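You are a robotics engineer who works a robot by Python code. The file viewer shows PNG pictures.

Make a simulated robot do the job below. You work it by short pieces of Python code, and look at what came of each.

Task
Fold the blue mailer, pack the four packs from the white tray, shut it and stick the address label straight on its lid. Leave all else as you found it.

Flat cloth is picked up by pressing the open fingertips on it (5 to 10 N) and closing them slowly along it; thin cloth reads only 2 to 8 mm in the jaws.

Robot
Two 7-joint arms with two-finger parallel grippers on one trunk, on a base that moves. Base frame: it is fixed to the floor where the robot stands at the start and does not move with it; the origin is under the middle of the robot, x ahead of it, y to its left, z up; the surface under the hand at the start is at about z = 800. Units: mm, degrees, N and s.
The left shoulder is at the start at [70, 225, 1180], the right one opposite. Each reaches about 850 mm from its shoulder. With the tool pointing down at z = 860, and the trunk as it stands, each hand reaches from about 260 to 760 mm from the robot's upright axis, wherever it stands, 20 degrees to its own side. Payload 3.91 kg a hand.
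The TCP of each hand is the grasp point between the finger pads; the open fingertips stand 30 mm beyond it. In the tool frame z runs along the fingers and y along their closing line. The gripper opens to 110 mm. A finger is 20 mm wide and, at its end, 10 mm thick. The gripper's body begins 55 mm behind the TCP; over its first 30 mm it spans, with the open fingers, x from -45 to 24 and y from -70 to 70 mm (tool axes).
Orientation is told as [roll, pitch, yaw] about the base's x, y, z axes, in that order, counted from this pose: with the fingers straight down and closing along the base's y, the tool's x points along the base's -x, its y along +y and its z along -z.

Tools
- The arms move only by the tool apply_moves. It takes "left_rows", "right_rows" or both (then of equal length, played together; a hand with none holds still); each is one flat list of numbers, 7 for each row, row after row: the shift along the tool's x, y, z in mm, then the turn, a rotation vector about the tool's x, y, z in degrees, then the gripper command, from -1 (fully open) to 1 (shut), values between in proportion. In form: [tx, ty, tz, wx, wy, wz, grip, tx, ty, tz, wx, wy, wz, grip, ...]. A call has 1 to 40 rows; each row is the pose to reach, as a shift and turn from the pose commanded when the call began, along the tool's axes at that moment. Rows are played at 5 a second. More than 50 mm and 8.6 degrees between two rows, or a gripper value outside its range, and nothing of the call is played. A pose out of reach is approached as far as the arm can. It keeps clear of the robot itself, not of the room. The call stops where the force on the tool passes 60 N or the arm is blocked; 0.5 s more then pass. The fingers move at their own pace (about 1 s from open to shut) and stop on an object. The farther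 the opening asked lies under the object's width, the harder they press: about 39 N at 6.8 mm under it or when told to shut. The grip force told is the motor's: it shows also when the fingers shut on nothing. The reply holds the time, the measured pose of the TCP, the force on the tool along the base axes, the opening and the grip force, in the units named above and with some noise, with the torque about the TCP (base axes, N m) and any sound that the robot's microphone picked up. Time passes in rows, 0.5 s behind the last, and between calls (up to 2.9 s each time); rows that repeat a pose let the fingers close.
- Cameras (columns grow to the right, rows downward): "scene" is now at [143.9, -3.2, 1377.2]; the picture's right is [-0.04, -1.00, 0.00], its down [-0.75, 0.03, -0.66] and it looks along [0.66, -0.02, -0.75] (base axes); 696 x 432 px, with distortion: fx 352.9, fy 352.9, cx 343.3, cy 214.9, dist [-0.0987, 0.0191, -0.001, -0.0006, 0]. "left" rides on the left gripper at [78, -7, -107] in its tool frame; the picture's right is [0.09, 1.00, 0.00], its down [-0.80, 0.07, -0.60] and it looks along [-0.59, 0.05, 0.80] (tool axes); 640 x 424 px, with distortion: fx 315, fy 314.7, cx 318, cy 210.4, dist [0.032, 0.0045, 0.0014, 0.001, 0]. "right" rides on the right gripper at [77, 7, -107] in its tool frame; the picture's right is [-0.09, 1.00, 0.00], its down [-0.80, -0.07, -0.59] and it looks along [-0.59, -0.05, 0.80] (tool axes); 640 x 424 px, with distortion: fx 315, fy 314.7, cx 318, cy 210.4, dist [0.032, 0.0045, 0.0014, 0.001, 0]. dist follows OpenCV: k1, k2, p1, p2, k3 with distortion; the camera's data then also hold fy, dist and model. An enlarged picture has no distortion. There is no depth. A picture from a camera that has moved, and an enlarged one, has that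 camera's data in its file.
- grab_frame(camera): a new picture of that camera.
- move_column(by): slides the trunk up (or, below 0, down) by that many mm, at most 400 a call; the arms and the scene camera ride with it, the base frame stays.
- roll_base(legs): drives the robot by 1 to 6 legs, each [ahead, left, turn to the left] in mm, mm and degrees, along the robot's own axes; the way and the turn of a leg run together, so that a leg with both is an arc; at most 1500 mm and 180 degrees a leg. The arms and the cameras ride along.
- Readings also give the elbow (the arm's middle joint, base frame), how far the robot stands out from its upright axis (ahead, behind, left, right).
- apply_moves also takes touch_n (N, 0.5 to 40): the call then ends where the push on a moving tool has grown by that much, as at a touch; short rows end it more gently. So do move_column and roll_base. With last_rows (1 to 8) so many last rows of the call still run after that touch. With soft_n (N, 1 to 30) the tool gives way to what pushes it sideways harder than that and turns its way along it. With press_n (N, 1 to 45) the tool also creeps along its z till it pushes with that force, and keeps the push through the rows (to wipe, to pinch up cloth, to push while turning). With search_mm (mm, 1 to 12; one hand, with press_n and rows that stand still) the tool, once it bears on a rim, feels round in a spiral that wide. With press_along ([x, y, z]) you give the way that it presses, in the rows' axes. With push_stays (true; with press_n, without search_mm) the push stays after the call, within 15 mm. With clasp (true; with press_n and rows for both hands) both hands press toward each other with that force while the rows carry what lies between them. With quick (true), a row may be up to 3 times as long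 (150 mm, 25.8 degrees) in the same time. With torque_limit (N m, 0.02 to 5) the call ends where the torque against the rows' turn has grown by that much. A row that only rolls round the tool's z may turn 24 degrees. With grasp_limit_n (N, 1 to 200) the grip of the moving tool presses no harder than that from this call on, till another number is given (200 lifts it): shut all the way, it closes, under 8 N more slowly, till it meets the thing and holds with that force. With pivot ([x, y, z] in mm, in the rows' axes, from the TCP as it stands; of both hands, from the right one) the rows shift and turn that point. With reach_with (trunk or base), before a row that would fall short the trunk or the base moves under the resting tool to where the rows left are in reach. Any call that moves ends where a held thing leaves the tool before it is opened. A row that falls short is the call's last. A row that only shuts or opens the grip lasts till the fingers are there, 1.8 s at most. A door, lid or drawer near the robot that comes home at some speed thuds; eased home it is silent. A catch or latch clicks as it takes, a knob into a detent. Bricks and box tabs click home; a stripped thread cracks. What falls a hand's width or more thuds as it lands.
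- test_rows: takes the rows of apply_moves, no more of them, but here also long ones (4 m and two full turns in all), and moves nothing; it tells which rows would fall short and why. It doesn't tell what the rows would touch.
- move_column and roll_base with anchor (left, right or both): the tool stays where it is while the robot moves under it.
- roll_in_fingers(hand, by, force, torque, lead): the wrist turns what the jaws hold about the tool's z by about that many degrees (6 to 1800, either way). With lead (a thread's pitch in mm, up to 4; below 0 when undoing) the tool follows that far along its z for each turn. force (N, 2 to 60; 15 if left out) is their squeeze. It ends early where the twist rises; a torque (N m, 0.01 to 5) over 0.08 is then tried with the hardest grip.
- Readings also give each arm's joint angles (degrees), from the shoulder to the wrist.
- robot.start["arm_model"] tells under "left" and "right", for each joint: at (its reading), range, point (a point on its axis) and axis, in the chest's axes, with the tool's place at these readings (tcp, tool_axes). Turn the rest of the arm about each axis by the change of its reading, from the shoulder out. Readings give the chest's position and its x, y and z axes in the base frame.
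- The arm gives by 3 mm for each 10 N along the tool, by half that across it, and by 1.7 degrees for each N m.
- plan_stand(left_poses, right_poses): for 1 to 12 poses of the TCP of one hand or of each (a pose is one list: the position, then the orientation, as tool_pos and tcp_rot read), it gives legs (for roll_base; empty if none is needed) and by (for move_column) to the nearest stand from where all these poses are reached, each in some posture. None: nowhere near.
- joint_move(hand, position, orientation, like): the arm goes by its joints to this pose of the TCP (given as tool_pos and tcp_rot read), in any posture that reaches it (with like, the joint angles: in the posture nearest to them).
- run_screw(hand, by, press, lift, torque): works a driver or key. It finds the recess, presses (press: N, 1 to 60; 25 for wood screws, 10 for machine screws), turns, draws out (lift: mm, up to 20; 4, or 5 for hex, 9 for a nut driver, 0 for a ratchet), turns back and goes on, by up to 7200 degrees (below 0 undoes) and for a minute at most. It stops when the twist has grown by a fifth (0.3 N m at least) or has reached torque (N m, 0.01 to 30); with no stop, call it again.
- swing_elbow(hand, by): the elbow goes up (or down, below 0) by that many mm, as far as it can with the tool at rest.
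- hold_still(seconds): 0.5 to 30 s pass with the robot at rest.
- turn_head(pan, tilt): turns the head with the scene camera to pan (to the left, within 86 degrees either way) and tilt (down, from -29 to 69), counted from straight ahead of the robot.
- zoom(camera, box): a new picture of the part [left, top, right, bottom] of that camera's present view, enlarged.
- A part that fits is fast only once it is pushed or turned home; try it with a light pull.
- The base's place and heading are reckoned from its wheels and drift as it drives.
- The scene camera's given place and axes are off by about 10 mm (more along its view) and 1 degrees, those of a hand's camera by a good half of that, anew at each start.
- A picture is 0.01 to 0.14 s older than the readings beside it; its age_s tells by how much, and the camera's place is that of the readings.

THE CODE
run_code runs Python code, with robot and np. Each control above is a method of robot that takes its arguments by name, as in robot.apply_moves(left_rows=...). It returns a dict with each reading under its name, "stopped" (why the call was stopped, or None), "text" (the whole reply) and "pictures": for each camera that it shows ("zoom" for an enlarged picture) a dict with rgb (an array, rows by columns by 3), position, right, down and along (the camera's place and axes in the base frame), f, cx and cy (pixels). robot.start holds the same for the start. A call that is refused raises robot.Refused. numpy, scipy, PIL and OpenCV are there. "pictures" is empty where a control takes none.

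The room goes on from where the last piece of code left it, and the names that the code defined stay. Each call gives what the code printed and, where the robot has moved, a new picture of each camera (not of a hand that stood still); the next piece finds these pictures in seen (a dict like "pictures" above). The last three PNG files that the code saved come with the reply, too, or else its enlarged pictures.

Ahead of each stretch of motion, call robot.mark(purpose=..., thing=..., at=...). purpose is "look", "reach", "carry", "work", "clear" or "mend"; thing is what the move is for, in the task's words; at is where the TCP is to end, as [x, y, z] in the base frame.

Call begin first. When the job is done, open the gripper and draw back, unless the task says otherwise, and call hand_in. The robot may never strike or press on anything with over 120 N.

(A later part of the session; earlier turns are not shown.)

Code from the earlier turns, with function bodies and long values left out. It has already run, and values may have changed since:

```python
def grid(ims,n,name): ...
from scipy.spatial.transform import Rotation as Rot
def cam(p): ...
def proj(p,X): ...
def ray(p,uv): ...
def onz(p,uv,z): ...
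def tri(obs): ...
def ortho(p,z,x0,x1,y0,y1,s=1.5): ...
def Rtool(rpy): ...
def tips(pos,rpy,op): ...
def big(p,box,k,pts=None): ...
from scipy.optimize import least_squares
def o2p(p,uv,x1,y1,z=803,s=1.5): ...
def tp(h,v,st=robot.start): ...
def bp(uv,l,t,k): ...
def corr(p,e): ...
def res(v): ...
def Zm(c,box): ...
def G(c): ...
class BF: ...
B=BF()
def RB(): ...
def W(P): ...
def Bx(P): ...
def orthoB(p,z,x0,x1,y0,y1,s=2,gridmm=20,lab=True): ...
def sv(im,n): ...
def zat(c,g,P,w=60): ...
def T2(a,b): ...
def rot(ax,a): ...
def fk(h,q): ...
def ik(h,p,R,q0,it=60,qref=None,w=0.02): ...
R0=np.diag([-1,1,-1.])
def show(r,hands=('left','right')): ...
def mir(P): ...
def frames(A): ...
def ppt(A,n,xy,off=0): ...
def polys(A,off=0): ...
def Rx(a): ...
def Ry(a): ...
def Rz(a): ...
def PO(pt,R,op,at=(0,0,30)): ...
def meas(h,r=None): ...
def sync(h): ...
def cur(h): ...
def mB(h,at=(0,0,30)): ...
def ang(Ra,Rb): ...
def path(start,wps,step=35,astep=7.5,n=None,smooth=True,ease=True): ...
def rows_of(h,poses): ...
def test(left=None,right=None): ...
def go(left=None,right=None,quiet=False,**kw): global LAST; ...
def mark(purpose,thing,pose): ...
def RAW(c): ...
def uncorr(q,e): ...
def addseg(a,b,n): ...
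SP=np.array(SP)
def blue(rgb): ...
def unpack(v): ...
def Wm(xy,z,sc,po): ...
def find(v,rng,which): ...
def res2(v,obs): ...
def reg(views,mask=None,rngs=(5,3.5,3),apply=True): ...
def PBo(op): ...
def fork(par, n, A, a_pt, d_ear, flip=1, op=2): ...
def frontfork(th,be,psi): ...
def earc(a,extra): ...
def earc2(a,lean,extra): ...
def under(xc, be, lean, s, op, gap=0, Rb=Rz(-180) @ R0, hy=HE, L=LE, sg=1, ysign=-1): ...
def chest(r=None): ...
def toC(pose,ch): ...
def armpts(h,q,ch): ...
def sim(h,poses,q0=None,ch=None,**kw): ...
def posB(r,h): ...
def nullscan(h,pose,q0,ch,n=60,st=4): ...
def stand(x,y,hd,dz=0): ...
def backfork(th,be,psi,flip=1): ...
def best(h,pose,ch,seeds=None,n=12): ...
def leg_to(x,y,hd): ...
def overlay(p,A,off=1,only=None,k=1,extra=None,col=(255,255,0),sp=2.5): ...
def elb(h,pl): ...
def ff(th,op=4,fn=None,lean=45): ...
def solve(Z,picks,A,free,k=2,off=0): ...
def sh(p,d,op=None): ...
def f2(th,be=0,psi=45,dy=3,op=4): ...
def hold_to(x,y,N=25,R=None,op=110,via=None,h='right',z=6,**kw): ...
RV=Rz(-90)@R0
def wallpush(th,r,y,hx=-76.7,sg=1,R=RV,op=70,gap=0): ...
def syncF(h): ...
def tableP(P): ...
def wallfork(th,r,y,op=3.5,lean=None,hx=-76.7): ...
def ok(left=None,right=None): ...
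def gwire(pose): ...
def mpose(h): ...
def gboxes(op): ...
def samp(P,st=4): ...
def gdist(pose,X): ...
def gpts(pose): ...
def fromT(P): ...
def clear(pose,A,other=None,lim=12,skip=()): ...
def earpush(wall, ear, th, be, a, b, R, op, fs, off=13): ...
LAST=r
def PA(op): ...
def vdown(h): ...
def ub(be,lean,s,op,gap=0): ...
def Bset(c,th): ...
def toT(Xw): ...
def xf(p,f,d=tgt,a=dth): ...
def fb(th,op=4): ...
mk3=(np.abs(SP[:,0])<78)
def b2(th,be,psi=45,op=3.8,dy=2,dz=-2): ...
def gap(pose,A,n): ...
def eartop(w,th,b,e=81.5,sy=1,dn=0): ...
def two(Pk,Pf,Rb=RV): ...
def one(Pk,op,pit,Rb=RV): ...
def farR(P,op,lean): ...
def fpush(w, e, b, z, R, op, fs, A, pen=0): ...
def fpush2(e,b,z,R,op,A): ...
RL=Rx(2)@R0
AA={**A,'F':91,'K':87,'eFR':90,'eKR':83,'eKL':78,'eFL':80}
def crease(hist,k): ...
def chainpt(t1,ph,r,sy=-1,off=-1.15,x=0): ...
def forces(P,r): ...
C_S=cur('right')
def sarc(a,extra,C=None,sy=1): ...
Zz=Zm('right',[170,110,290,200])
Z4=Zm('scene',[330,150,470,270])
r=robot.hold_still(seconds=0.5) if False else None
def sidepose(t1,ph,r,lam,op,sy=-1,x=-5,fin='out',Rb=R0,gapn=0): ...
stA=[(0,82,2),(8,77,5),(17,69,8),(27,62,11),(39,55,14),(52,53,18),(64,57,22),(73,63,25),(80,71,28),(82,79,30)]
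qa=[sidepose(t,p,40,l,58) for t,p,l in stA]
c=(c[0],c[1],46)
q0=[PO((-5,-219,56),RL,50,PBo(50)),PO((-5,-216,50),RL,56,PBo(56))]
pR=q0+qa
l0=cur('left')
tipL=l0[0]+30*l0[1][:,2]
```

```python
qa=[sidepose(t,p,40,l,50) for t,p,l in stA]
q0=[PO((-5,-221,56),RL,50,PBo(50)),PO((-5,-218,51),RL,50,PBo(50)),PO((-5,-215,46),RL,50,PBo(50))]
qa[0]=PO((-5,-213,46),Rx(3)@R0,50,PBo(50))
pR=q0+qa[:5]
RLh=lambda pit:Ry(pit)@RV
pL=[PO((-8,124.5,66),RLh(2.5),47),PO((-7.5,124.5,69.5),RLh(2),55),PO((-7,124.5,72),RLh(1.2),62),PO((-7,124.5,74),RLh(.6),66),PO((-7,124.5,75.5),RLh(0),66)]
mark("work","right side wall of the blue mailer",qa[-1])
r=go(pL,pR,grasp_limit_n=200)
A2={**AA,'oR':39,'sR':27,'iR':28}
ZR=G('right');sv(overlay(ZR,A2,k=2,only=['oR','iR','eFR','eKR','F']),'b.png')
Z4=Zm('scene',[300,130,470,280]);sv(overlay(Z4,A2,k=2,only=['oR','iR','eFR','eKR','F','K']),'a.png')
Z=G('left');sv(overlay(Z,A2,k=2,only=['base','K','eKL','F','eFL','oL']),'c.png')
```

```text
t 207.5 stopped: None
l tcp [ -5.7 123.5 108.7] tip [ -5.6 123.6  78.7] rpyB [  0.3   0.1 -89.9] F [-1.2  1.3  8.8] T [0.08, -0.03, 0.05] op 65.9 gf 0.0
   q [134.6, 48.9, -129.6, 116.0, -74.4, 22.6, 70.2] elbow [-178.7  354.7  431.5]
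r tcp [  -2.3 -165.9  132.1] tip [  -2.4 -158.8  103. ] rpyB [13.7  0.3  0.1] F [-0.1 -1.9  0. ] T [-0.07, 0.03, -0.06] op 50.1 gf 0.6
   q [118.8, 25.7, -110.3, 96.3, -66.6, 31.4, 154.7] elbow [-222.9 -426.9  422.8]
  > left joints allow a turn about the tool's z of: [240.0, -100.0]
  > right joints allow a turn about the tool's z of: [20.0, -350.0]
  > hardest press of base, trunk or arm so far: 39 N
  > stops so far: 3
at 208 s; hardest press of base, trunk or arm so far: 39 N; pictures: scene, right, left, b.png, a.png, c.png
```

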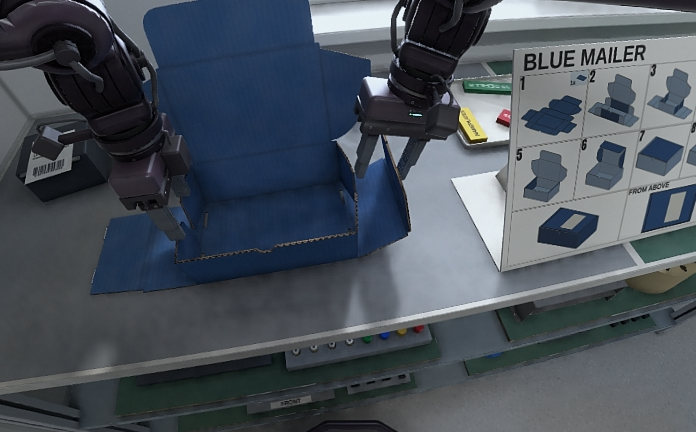

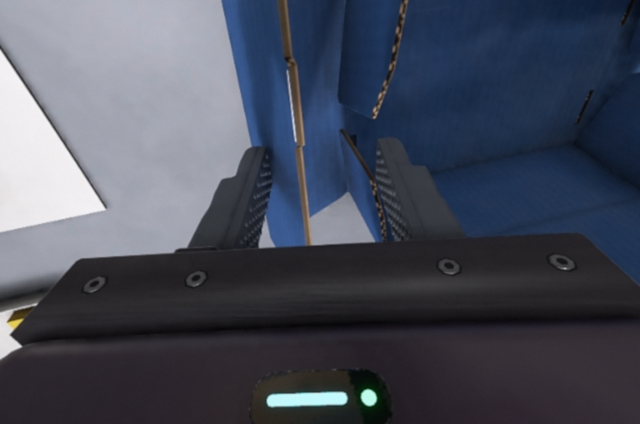

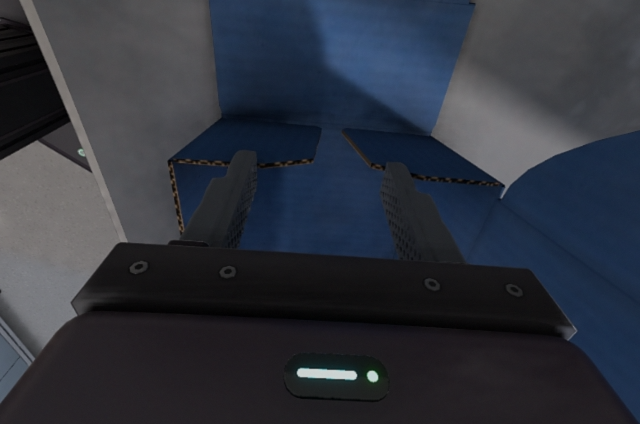

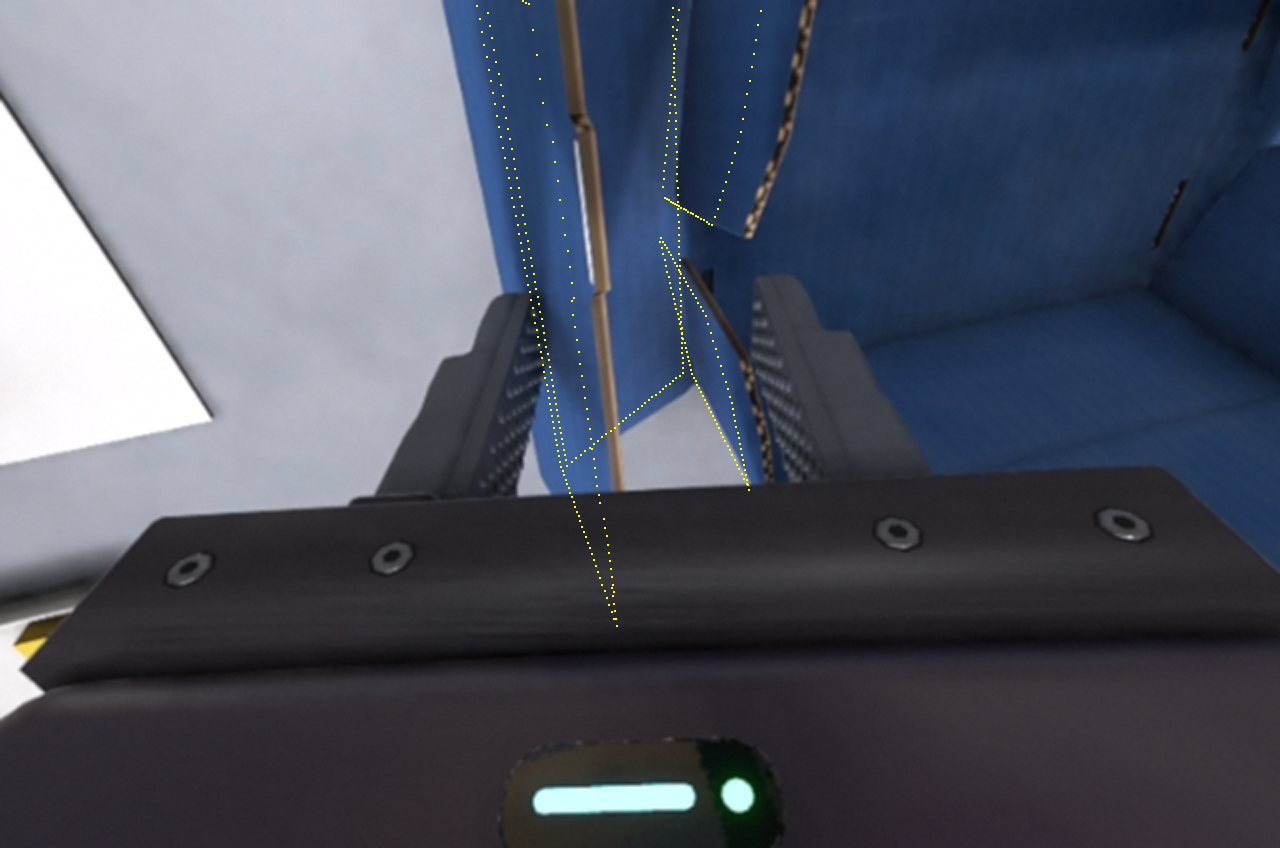

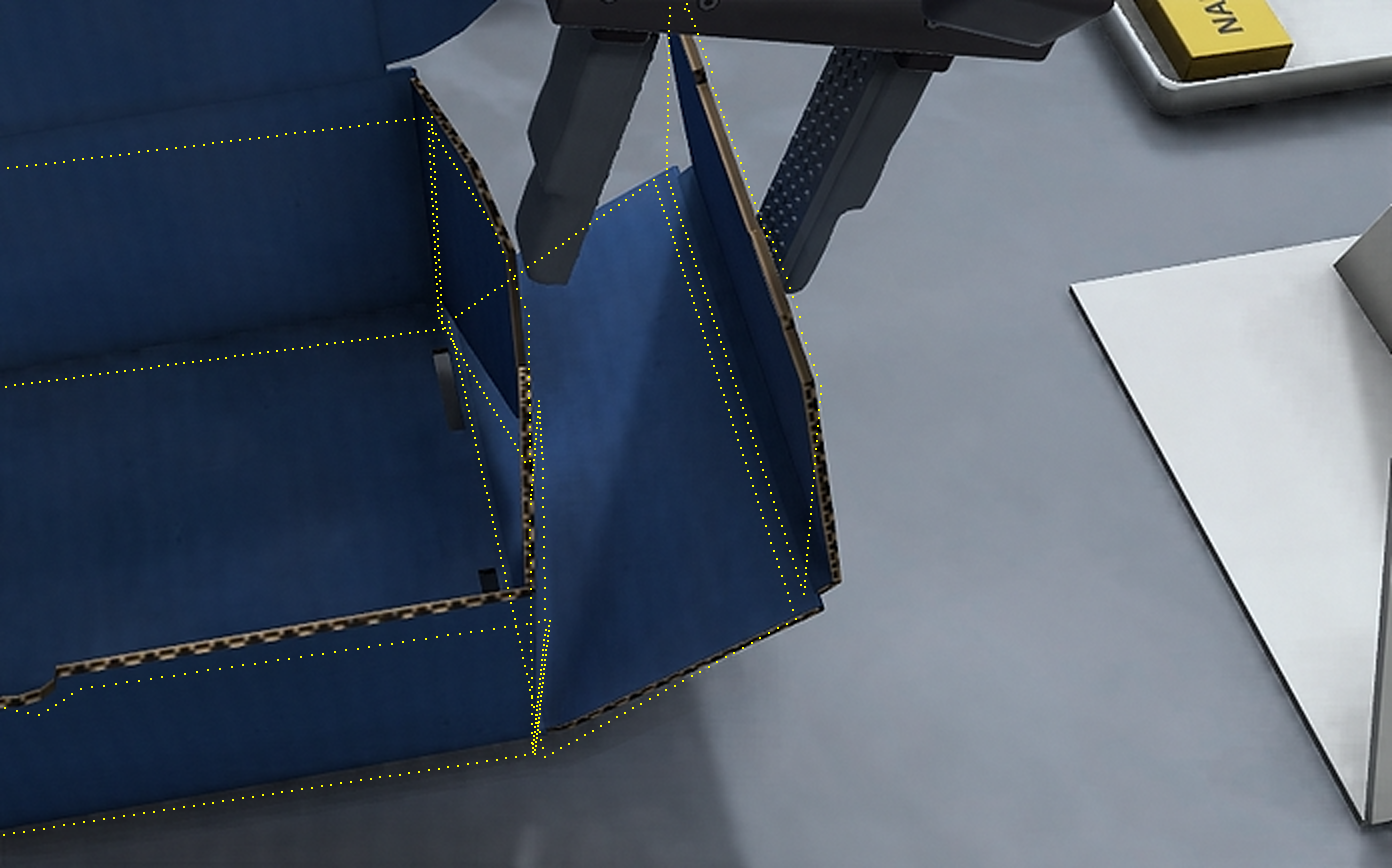

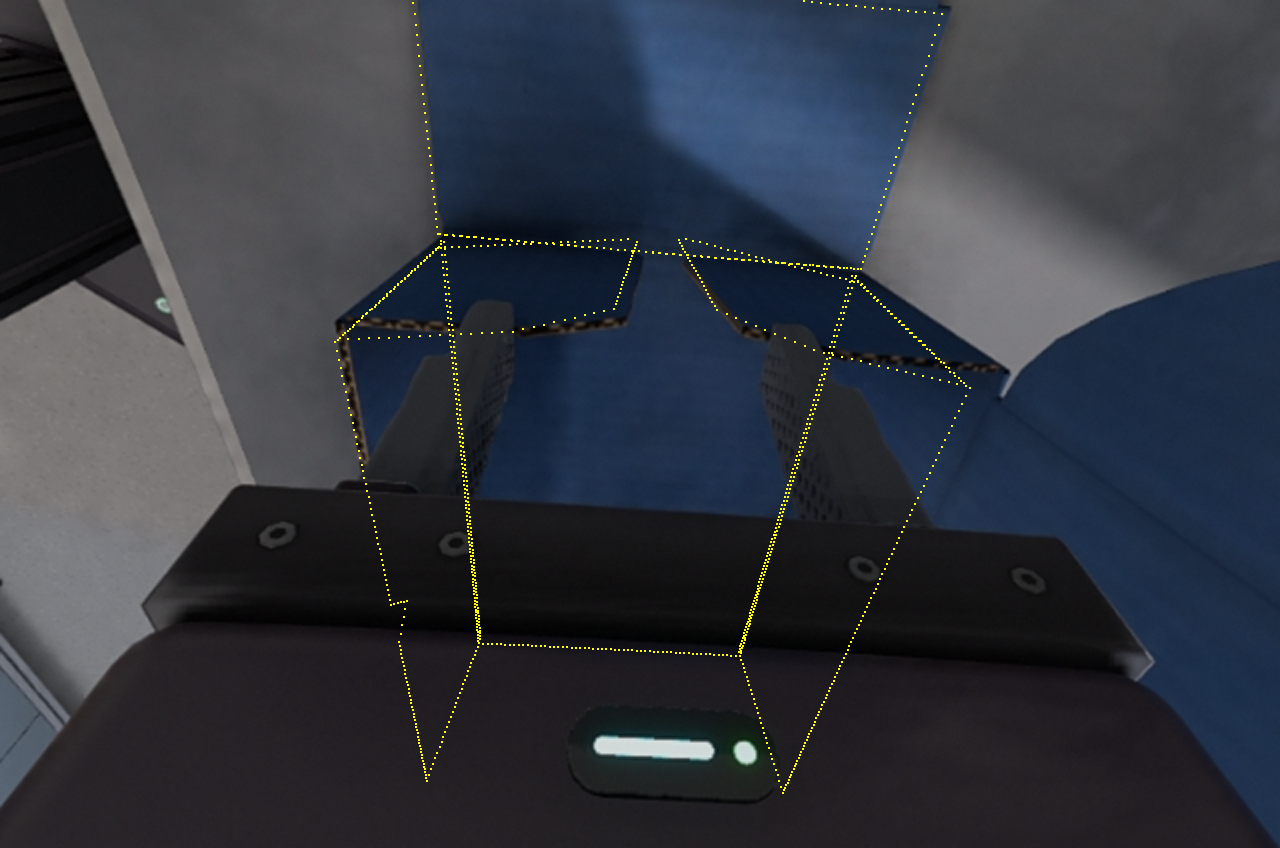

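```python
def solve2(obs,A,free,k=2,sy=-1):
    def P3(AA,n,xy,off=0):
        AA=dict(AA);S='R' if sy<0 else 'L'
        if 'ph' in AA: AA['s'+S]=AA['i'+S]=AA['ph']/2
        p=ppt(AA,n,xy,off);h=np.array([0,-sy*120.4,0]);p=Rx(sy*AA.get('tilt',0))@(p-h)+h
        return Rz(AA.get('dth',0))@p+[AA.get('dx',0),AA.get('dy',0),0]
    def f(x):
        AA=dict(A);AA.update(zip(free,x))
        return np.concatenate([(proj(Z,W(P3(AA,n,xy)))[0]+.5)*k-.5-np.array(uv) for Z,picks in obs for n,xy,uv in picks])
    so=least_squares(f,[A.get(n,0) for n in free]);print(dict(zip(free,so.x.round(1).tolist())),'res',so.fun.round(0));return dict(zip(free,so.x))
o=solve2([(Z4,[('oR',(-77.4,-198.8),(820,607)),('oR',(76.9,-198.8),(675,168)),('iR',(-70.9,-281.1),(808,381)),('base',(-76.7,-117.4),(534,736)),('F',(-154.3,-117.4),(530,590)),('K',(153.3,-117.4),(412,68))]),
 (ZR,[('iR',(-25.8,-281.1),(601,294)),('iR',(-55.6,-281.1),(578,117)),('base',(76,-120),(692,385))])],{**A2,'ph':55},['tilt','oR','ph','F','K','dx','dy'])
print(mB('right',PBo(50)))
```

```text
{'tilt': 3.1, 'oR': 28.9, 'ph': 69.9, 'F': 84.8, 'K': 76.1, 'dx': -1.4, 'dy': 0.0} res [ 2.  1.  0. -0. -4. -1.  1. -0. -1.  0. -3.  1. -3.  5. -0. -2. -2. -4.]
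[  -2.4 -183.1   97. ]
at 208 s; hardest press of base, trunk or arm so far: 39 N; pictures: none, as the robot has not moved
```

```python
stB=[(45,57,16),(52,57,18),(59,58,21),(66,61,23),(72,65,25),(77,70,27),(81,75,29),(83,79,30)]
qb=[sidepose(t,p,45,l,50,x=-4) for t,p,l in stB]
pL=[PO((-7,123,75.5),RLh(0),66),PO((-7,121.5,75.5),RLh(0),66),PO((-7,120.5,75.5),RLh(0.3),62),PO((-8,120,74.5),RLh(1.2),56),PO((-9,120,73),RLh(2.4),50),PO((-10,120,71),RLh(3.6),45),PO((-11,120,69.3),RLh(4.7),42),PO((-11.5,120,68),RLh(5.5),42)]
ok(right=qb)
r=go(pL,qb)
A2={**AA,'oR':82,'sR':40,'iR':40,'K':89,'F':89,'eKR':88,'eFR':88,'eKL':86,'eFL':86}
ZR=G('right');sv(overlay(ZR,A2,k=2,only=['oR','iR','eFR','eKR','F','K']),'b.png')
Z4=Zm('scene',[260,120,430,280]);sv(overlay(Z4,A2,k=2,only=['oR','iR','eFR','eKR','F','K']),'a.png')
Z=G('left');sv(overlay(Z,A2,k=2,only=['base','K','eKL','F','eFL','oL']),'c.png')
```

```text
t 210.0 stopped: None
l tcp [ -7.3 118.4 102.2] tip [-10.1 118.4  72.3] rpyB [ -5.3  -0.1 -89.9] F [4.  0.4 6.7] T [0.03, 0.09, -0.02] op 42.3 gf 0.0
   q [131.4, 45.9, -129.5, 111.4, -75.0, 27.7, 68.2] elbow [-163.1  343.2  431. ]
r tcp [ -3.4 -74.  144.4] tip [ -3.4 -59.  118.4] rpyB [30.1 -0.1  0.3] F [-0.   1.5 16.2] T [-0.18, 0.05, -0.04] op 49.0 gf 0.0
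   q [110.1, 25.3, -101.0, 96.7, -55.5, 29.7, 162.7] elbow [-205.6 -426.5  385.1]
  > left joints allow a turn about the tool's z of: [240.0, -100.0]
  > right joints allow a turn about the tool's z of: [20.0, -360.0]
  > hardest press of base, trunk or arm so far: 39 N
  > stops so far: 3
at 210 s; hardest press of base, trunk or arm so far: 39 N; pictures: scene, right, left, b.png, a.png, c.png
```

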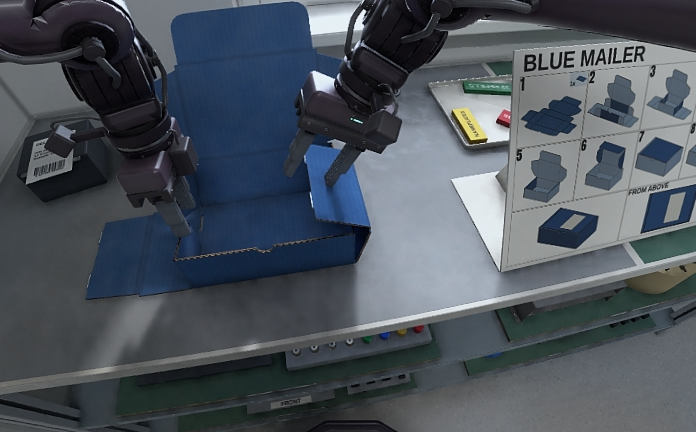

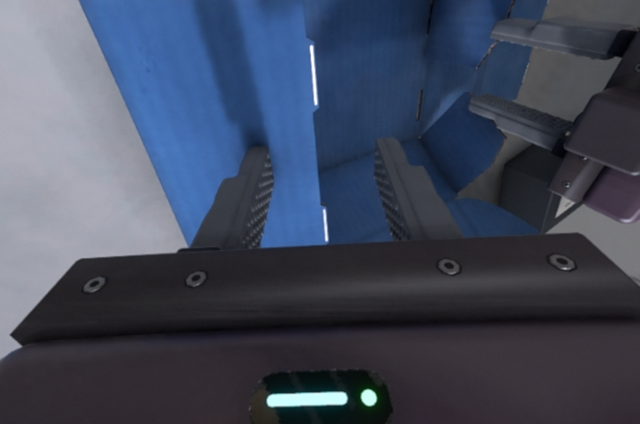

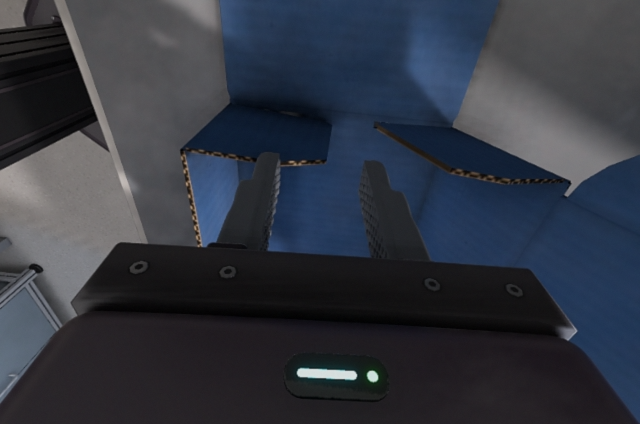

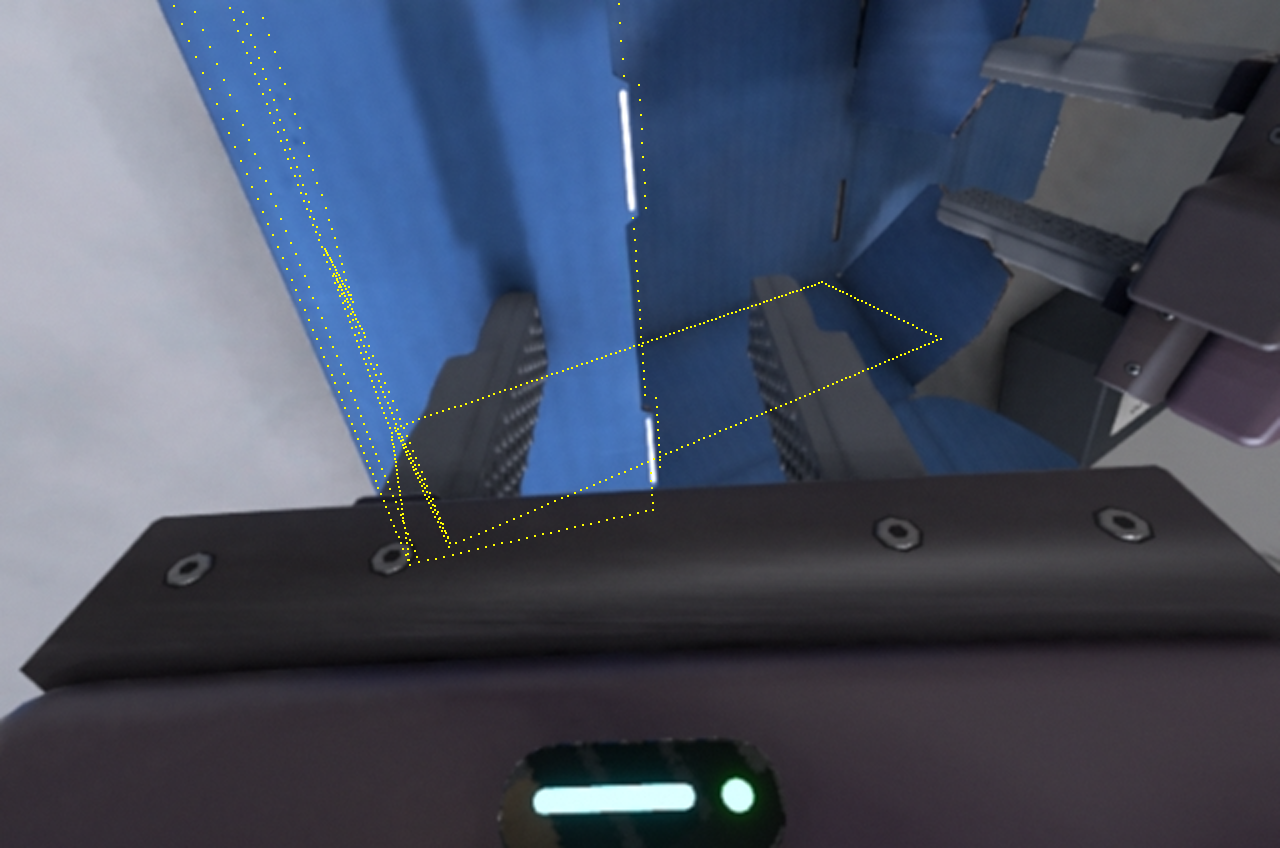

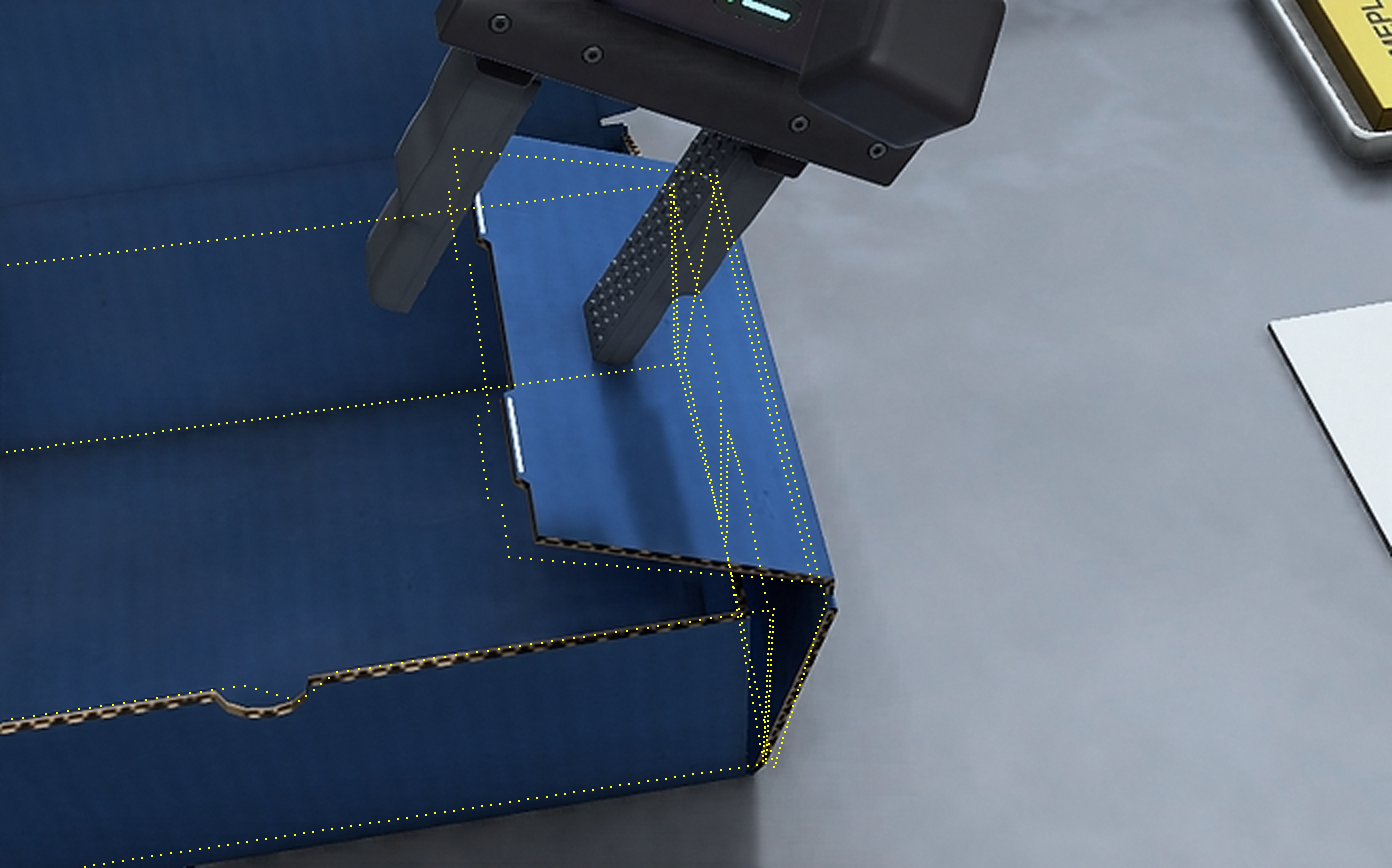

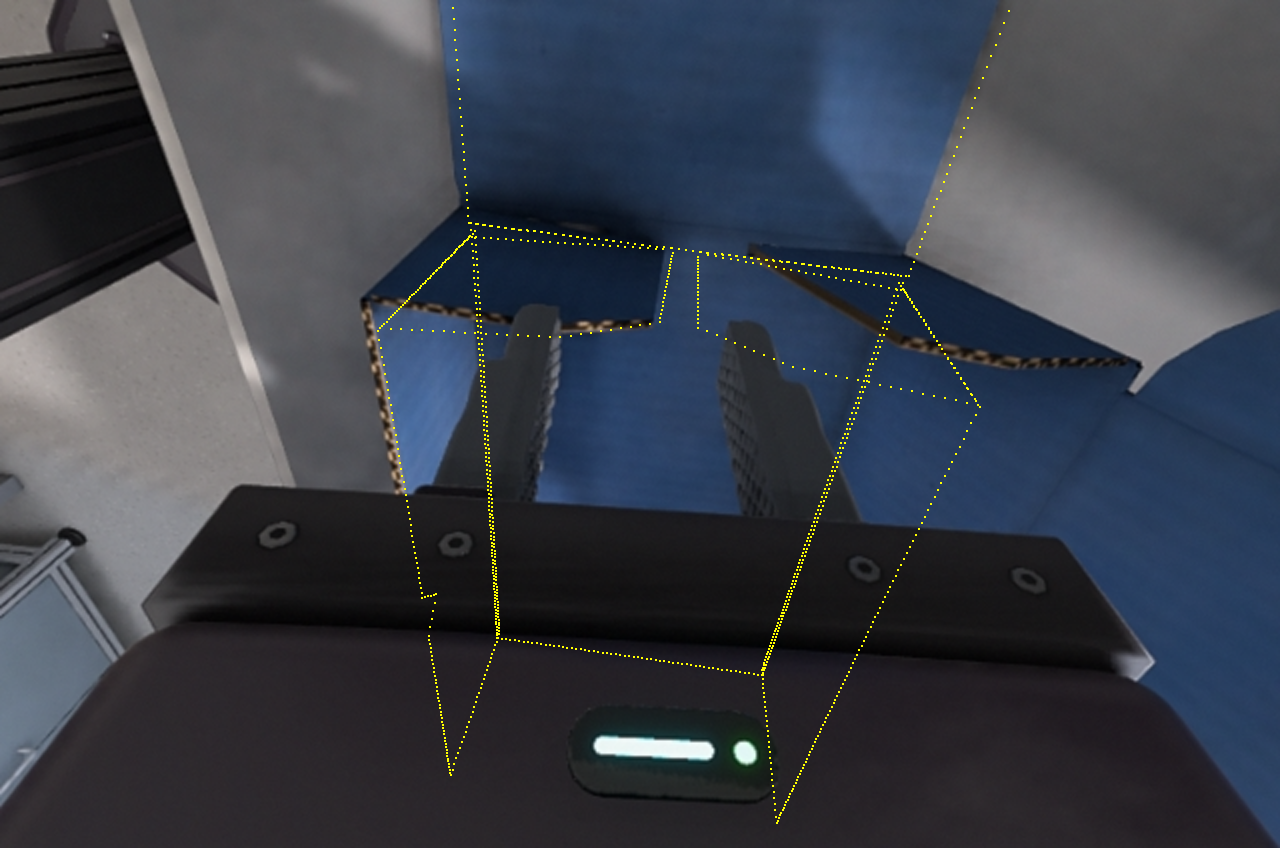

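```python
Z3=Zm('scene',[70,150,290,310])
A2.update({'K':60,'eKL':80,'F':86,'eFL':88,'ph':76,'oR':76})
o=solve2([(Z4,[('oR',(-77.4,-198.8),(836,608)),('iR',(-73.9,-205.4),(831,580)),('iR',(-70.9,-281.1),(537,541)),('iR',(-25.8,-281.1),(511,390)),('base',(-76.7,-117.4),(752,770)),('F',(-154.3,-117.4),(742,612)),('K',(153.3,-117.4),(624,126))]),
 (ZR,[('iR',(-25.8,-281.1),(628,226)),('iR',(-55.6,-281.1),(614,75)),('iR',(24.8,-281.1),(643,409))]),
 (Z,[('base',(-76.7,119),(462,205)),('base',(76,119),(906,253)),('eKL',(135.9,189.5),(900,343)),('eKL',(150.8,117.4),(1135,362)),('eKL',(83.4,189.5),(752,250)),('eFL',(-136.4,189.5),(654,321)),('eFL',(-151.3,117.4),(368,300))])],A2,['tilt','oR','ph','F','K','eKL','eFL','dx','dy','dth'])
m=mk3&(SP[:,1]>125);reg([Z3],m,rngs=(8,5,3),apply=False)
sv(overlay(Z3,{**A2,**o},k=2,only=['base','K','eKL','F','eFL','oL','iL']),'c.png')
```

```text
{'tilt': 0.2, 'oR': 74.8, 'ph': 81.0, 'F': 90.3, 'K': 56.0, 'eKL': 80.0, 'eFL': 93.6, 'dx': -1.9, 'dy': 7.6, 'dth': 0.5} res [  3.  -3.  -5.   1.  -3.  -4.  -0.   0. -10.   1.   2.  -1.   0.  -2.  -3.  -0.  -1.   0.  -2.  -0.  -1.  -0.  -4.   1.   2.  -2.  -8.   1.   3.
   4.  -1.  -0.   1.  -2.]
reg 20 [546.31, -138.43, -16.37] was [ 546.8 -146.9] -16.79 rms 0.15
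at 210 s; hardest press of base, trunk or arm so far: 39 N; pictures: c.png
```

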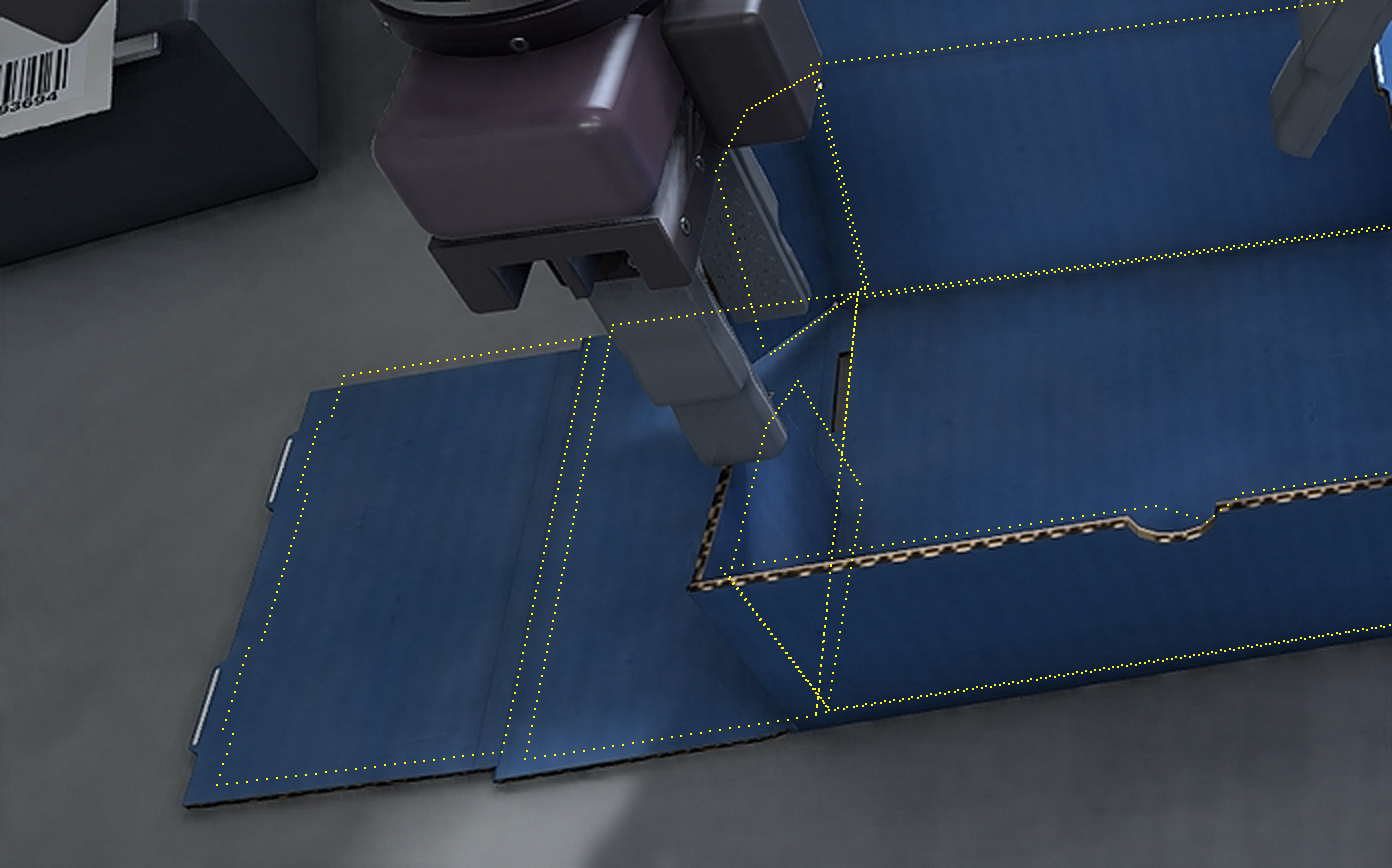

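```python
B.c[:2]=[546.6,-138.7];B.th=-16.35
syncF('left');l0=cur('left');print(l0[0],mpose('left')[0],cur('right')[0],mpose('right')[0])
def setY(p,y): q=p[0].copy();q[1]=y;return (q,p[1],p[2])
w1=PO((-8,114,84),RLh(4),56);w2=PO((6,121,104),RLh(3),84)
pre=one(eartop('K',56,38,e=80)+[6,0,15],108,3);pre2=one(eartop('K',56,38,e=80)+[3.5,0,.5],108,3)
pa=path(l0,[w1,w2,pre,pre2],step=16)
hk=[one(eartop('K',k,38,e=80,dn=d),109,p) for k,p,d in((58,3,2.2),(63,3.5,2.8),(68,3.5,3),(72,2.5,3))]
h2=[]
for k,f,c in((76,77.5,3),(79.5,80,3.3),(83,83,3.7),(86,86,4.1),(88.5,88.5,4.5)):
    a=eartop('K',k,39,e=80)-[0,0,c];b=eartop('F',f,48,e=82)-[0,0,c-.5];a[1]=b[1]=124;h2.append(two(a,b))
ops=[p[2] for p in h2];lead=[ops[i]*.3+ops[min(i+1,len(ops)-1)]*.7 for i in range(len(ops))]
hk[-1]=(hk[-1][0],hk[-1][1],105.5)
h2=[(p[0],p[1],o) for p,o in zip(h2,lead)]
for p in pa: print(p[0].round(0),round(p[2]),clear(p,{'K':56,'eKL':80,'F':77,'eFL':82},other=mpose('right'),lim=6))
for p in hk+h2: print(p[0].round(1),round(p[2],1),Rot.from_matrix(p[1]@R0).as_euler('xyz',degrees=True).round(1))
ok(pa+hk+h2)
```

```text
[ -4.6 110.6 100.1] [ -3.9 110.7 102.2] [ -2.1 -85.  137.9] [ -1.4 -81.8 144.4]
[ -6. 113. 111.] 53 eFL/f-:2
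[ -2. 118. 126.] 69 
[ 11. 122. 134.] 87 
[ 32. 123. 132.] 99 
[ 39. 124. 128.] 108 
[ 37. 124. 115.] 108 eKL/f+:1
[ 28.6 124.  113.3] 109.0 [ -3.   0. -90.]
[ 21.7 124.  113.4] 109.0 [ -3.5   0.  -90. ]
[ 14.7 124.  112.8] 109.0 [ -3.5   0.  -90. ]
[  8.7 124.  111.1] 105.5 [ -2.5   0.  -90. ]
[  5.6 124.  108.3] 96.2 [ -0.8   0.  -90. ]
[  4.9 124.  106.7] 87.6 [ -0.8   0.  -90. ]
[  4.5 124.  104.5] 79.3 [ -0.7   0.  -90. ]
[  4.4 124.  102.2] 72.4 [ -0.4   0.  -90. ]
[  4.2 124.  100.1] 70.5 [ -0.1   0.  -90. ]
at 210 s; hardest press of base, trunk or arm so far: 39 N; pictures: scene
```

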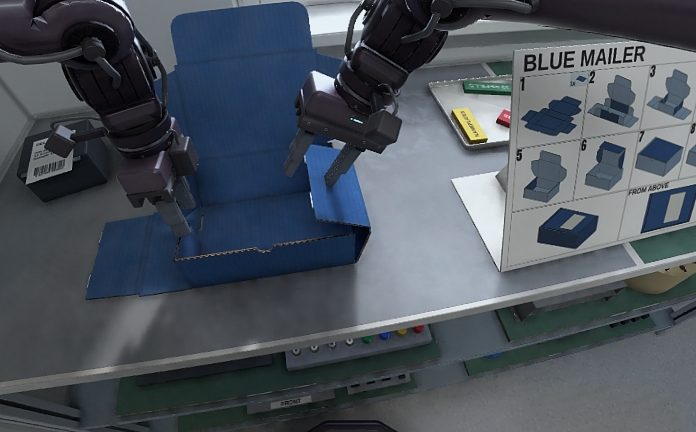

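```python
mark("mend","back wall of the blue mailer",h2[-1])
r=go(pa[:-1]);show(r,['right'])
A2.update({'K':56,'F':77,'eKL':80,'eFL':82,'oR':75,'sR':40,'iR':41})
Z=G('left');sv(overlay(Z,A2,k=2,only=['base','K','eKL','F','eFL','oL']),'c.png')
```

```text
t 211.3 stopped: None
l tcp [ 38.6 125.4 124.9] tip [ 37.1 125.4  94.9] rpyB [ -2.8  -0.1 -90.3] F [-0.5 -1.1 -0.2] T [0.01, 0.04, 0.0] op 107.8 gf 0.0
   q [133.5, 43.7, -131.3, 103.0, -76.4, 29.6, 61.0] elbow [-160.9  327.1  439.7]
  > left joints allow a turn about the tool's z of: [230.0, -110.0]
  > hardest press of base, trunk or arm so far: 39 N
  > stops so far: 3
t 211.3 stopped: None
r tcp [ -1.3 -82.3 143.9] tip [ -1.2 -67.3 117.9] rpyB [30.   0.  -0.2] F [-2.5  1.5 13.6] T [-0.13, 0.11, 0.01] op 48.6 gf 0.0
   q [110.1, 25.3, -101.0, 96.6, -55.6, 29.9, 162.6] elbow [-206.4 -432.7  385.1]
  > left joints allow a turn about the tool's z of: [230.0, -110.0]
  > hardest press of base, trunk or arm so far: 39 N
  > stops so far: 3
at 211 s; hardest press of base, trunk or arm so far: 39 N; pictures: scene, left, c.png
```

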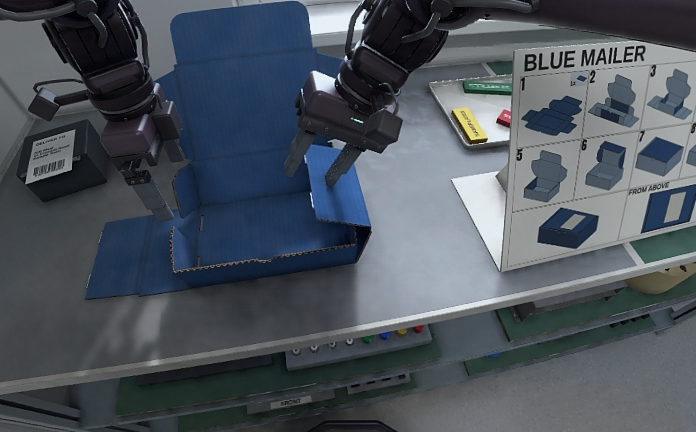

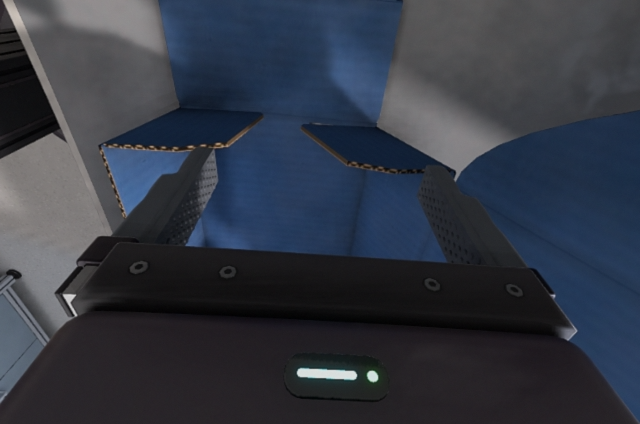

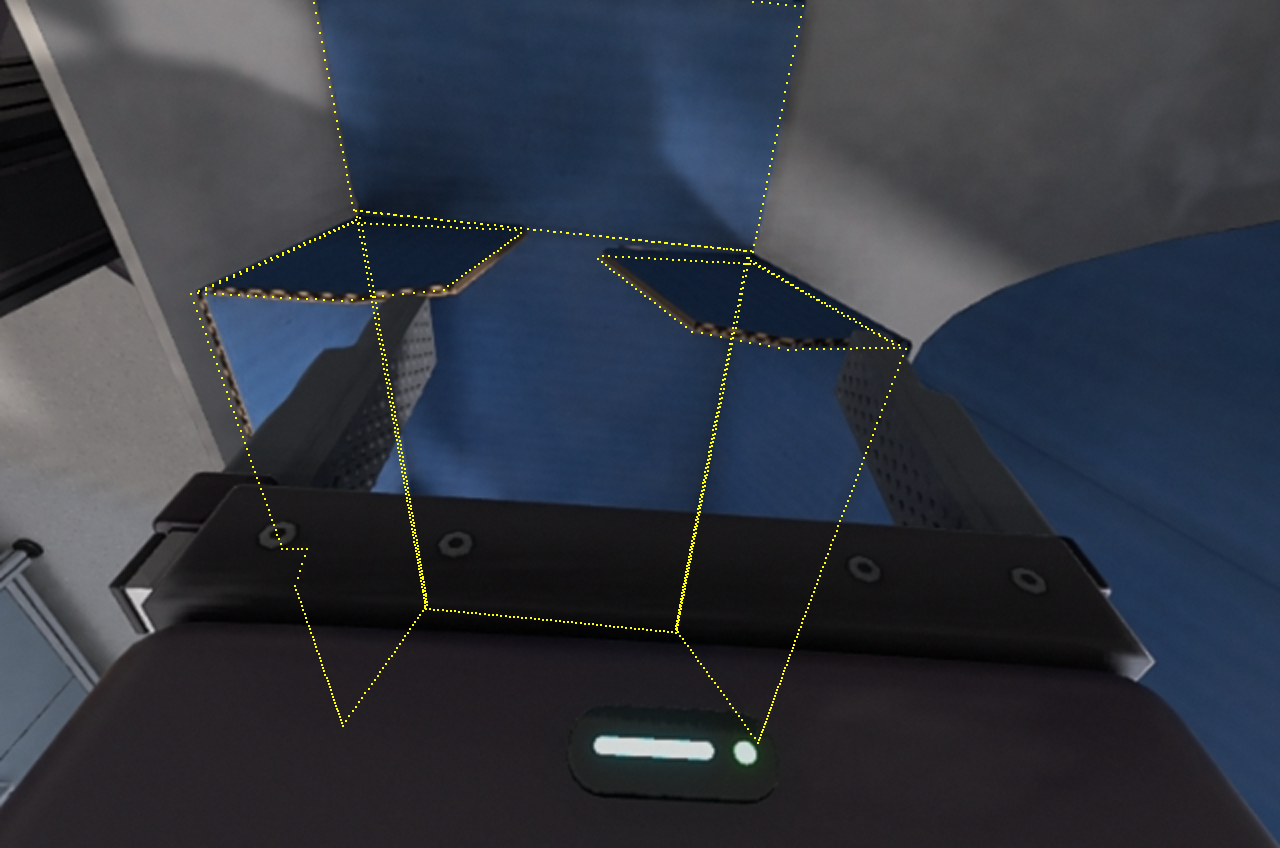

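```python
sync('left');c=cur('right')
pL=[sh(pre2,(1,0,5)),pre2]+hk+h2+[h2[-1]]
pR=[c,sh(c,(0,0,1.5)),sh(c,(0,0,4)),sh(c,(0,0,5))]
r=go(pL,pR)
A2.update({'K':88,'F':88,'eKL':80,'eFL':82,'oR':76,'sR':41,'iR':41})
Z=G('left');sv(overlay(Z,A2,k=2,only=['base','K','eKL','F','eFL','oL']),'c.png')
ZR=G('right');sv(overlay(ZR,A2,k=2,only=['oR','iR','F','K']),'b.png')
Z4=Zm('scene',[260,120,430,280]);sv(overlay(Z4,A2,k=2,only=['oR','iR','F','K']),'a.png')
```

```text
t 214.4 stopped: None
l tcp [  6.8 123.3 107.2] tip [  6.7 123.4  77.2] rpyB [ -0.1   0.3 -89.7] F [-0.6  0.5 13.7] T [0.01, -0.03, -0.03] op 69.9 gf 0.0
   q [134.1, 48.6, -130.7, 113.8, -74.3, 23.0, 68.7] elbow [-172.8  347.3  427.8]
r tcp [ -2.4 -84.7 143.5] tip [ -2.3 -69.9 117.4] rpyB [29.6 -0.1 -0. ] F [ 0.8 -0.9  1.8] T [-0.07, -0.04, 0.01] op 49.9 gf 0.1
   q [110.0, 25.4, -101.1, 96.7, -55.8, 29.7, 162.5] elbow [-206.4 -432.7  385.1]
  > left joints allow a turn about the tool's z of: [240.0, -100.0]
  > right joints allow a turn about the tool's z of: [10.0, -360.0]
  > hardest press of base, trunk or arm so far: 39 N
  > stops so far: 3
at 214 s; hardest press of base, trunk or arm so far: 39 N; pictures: scene, left, c.png, b.png, a.png
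```

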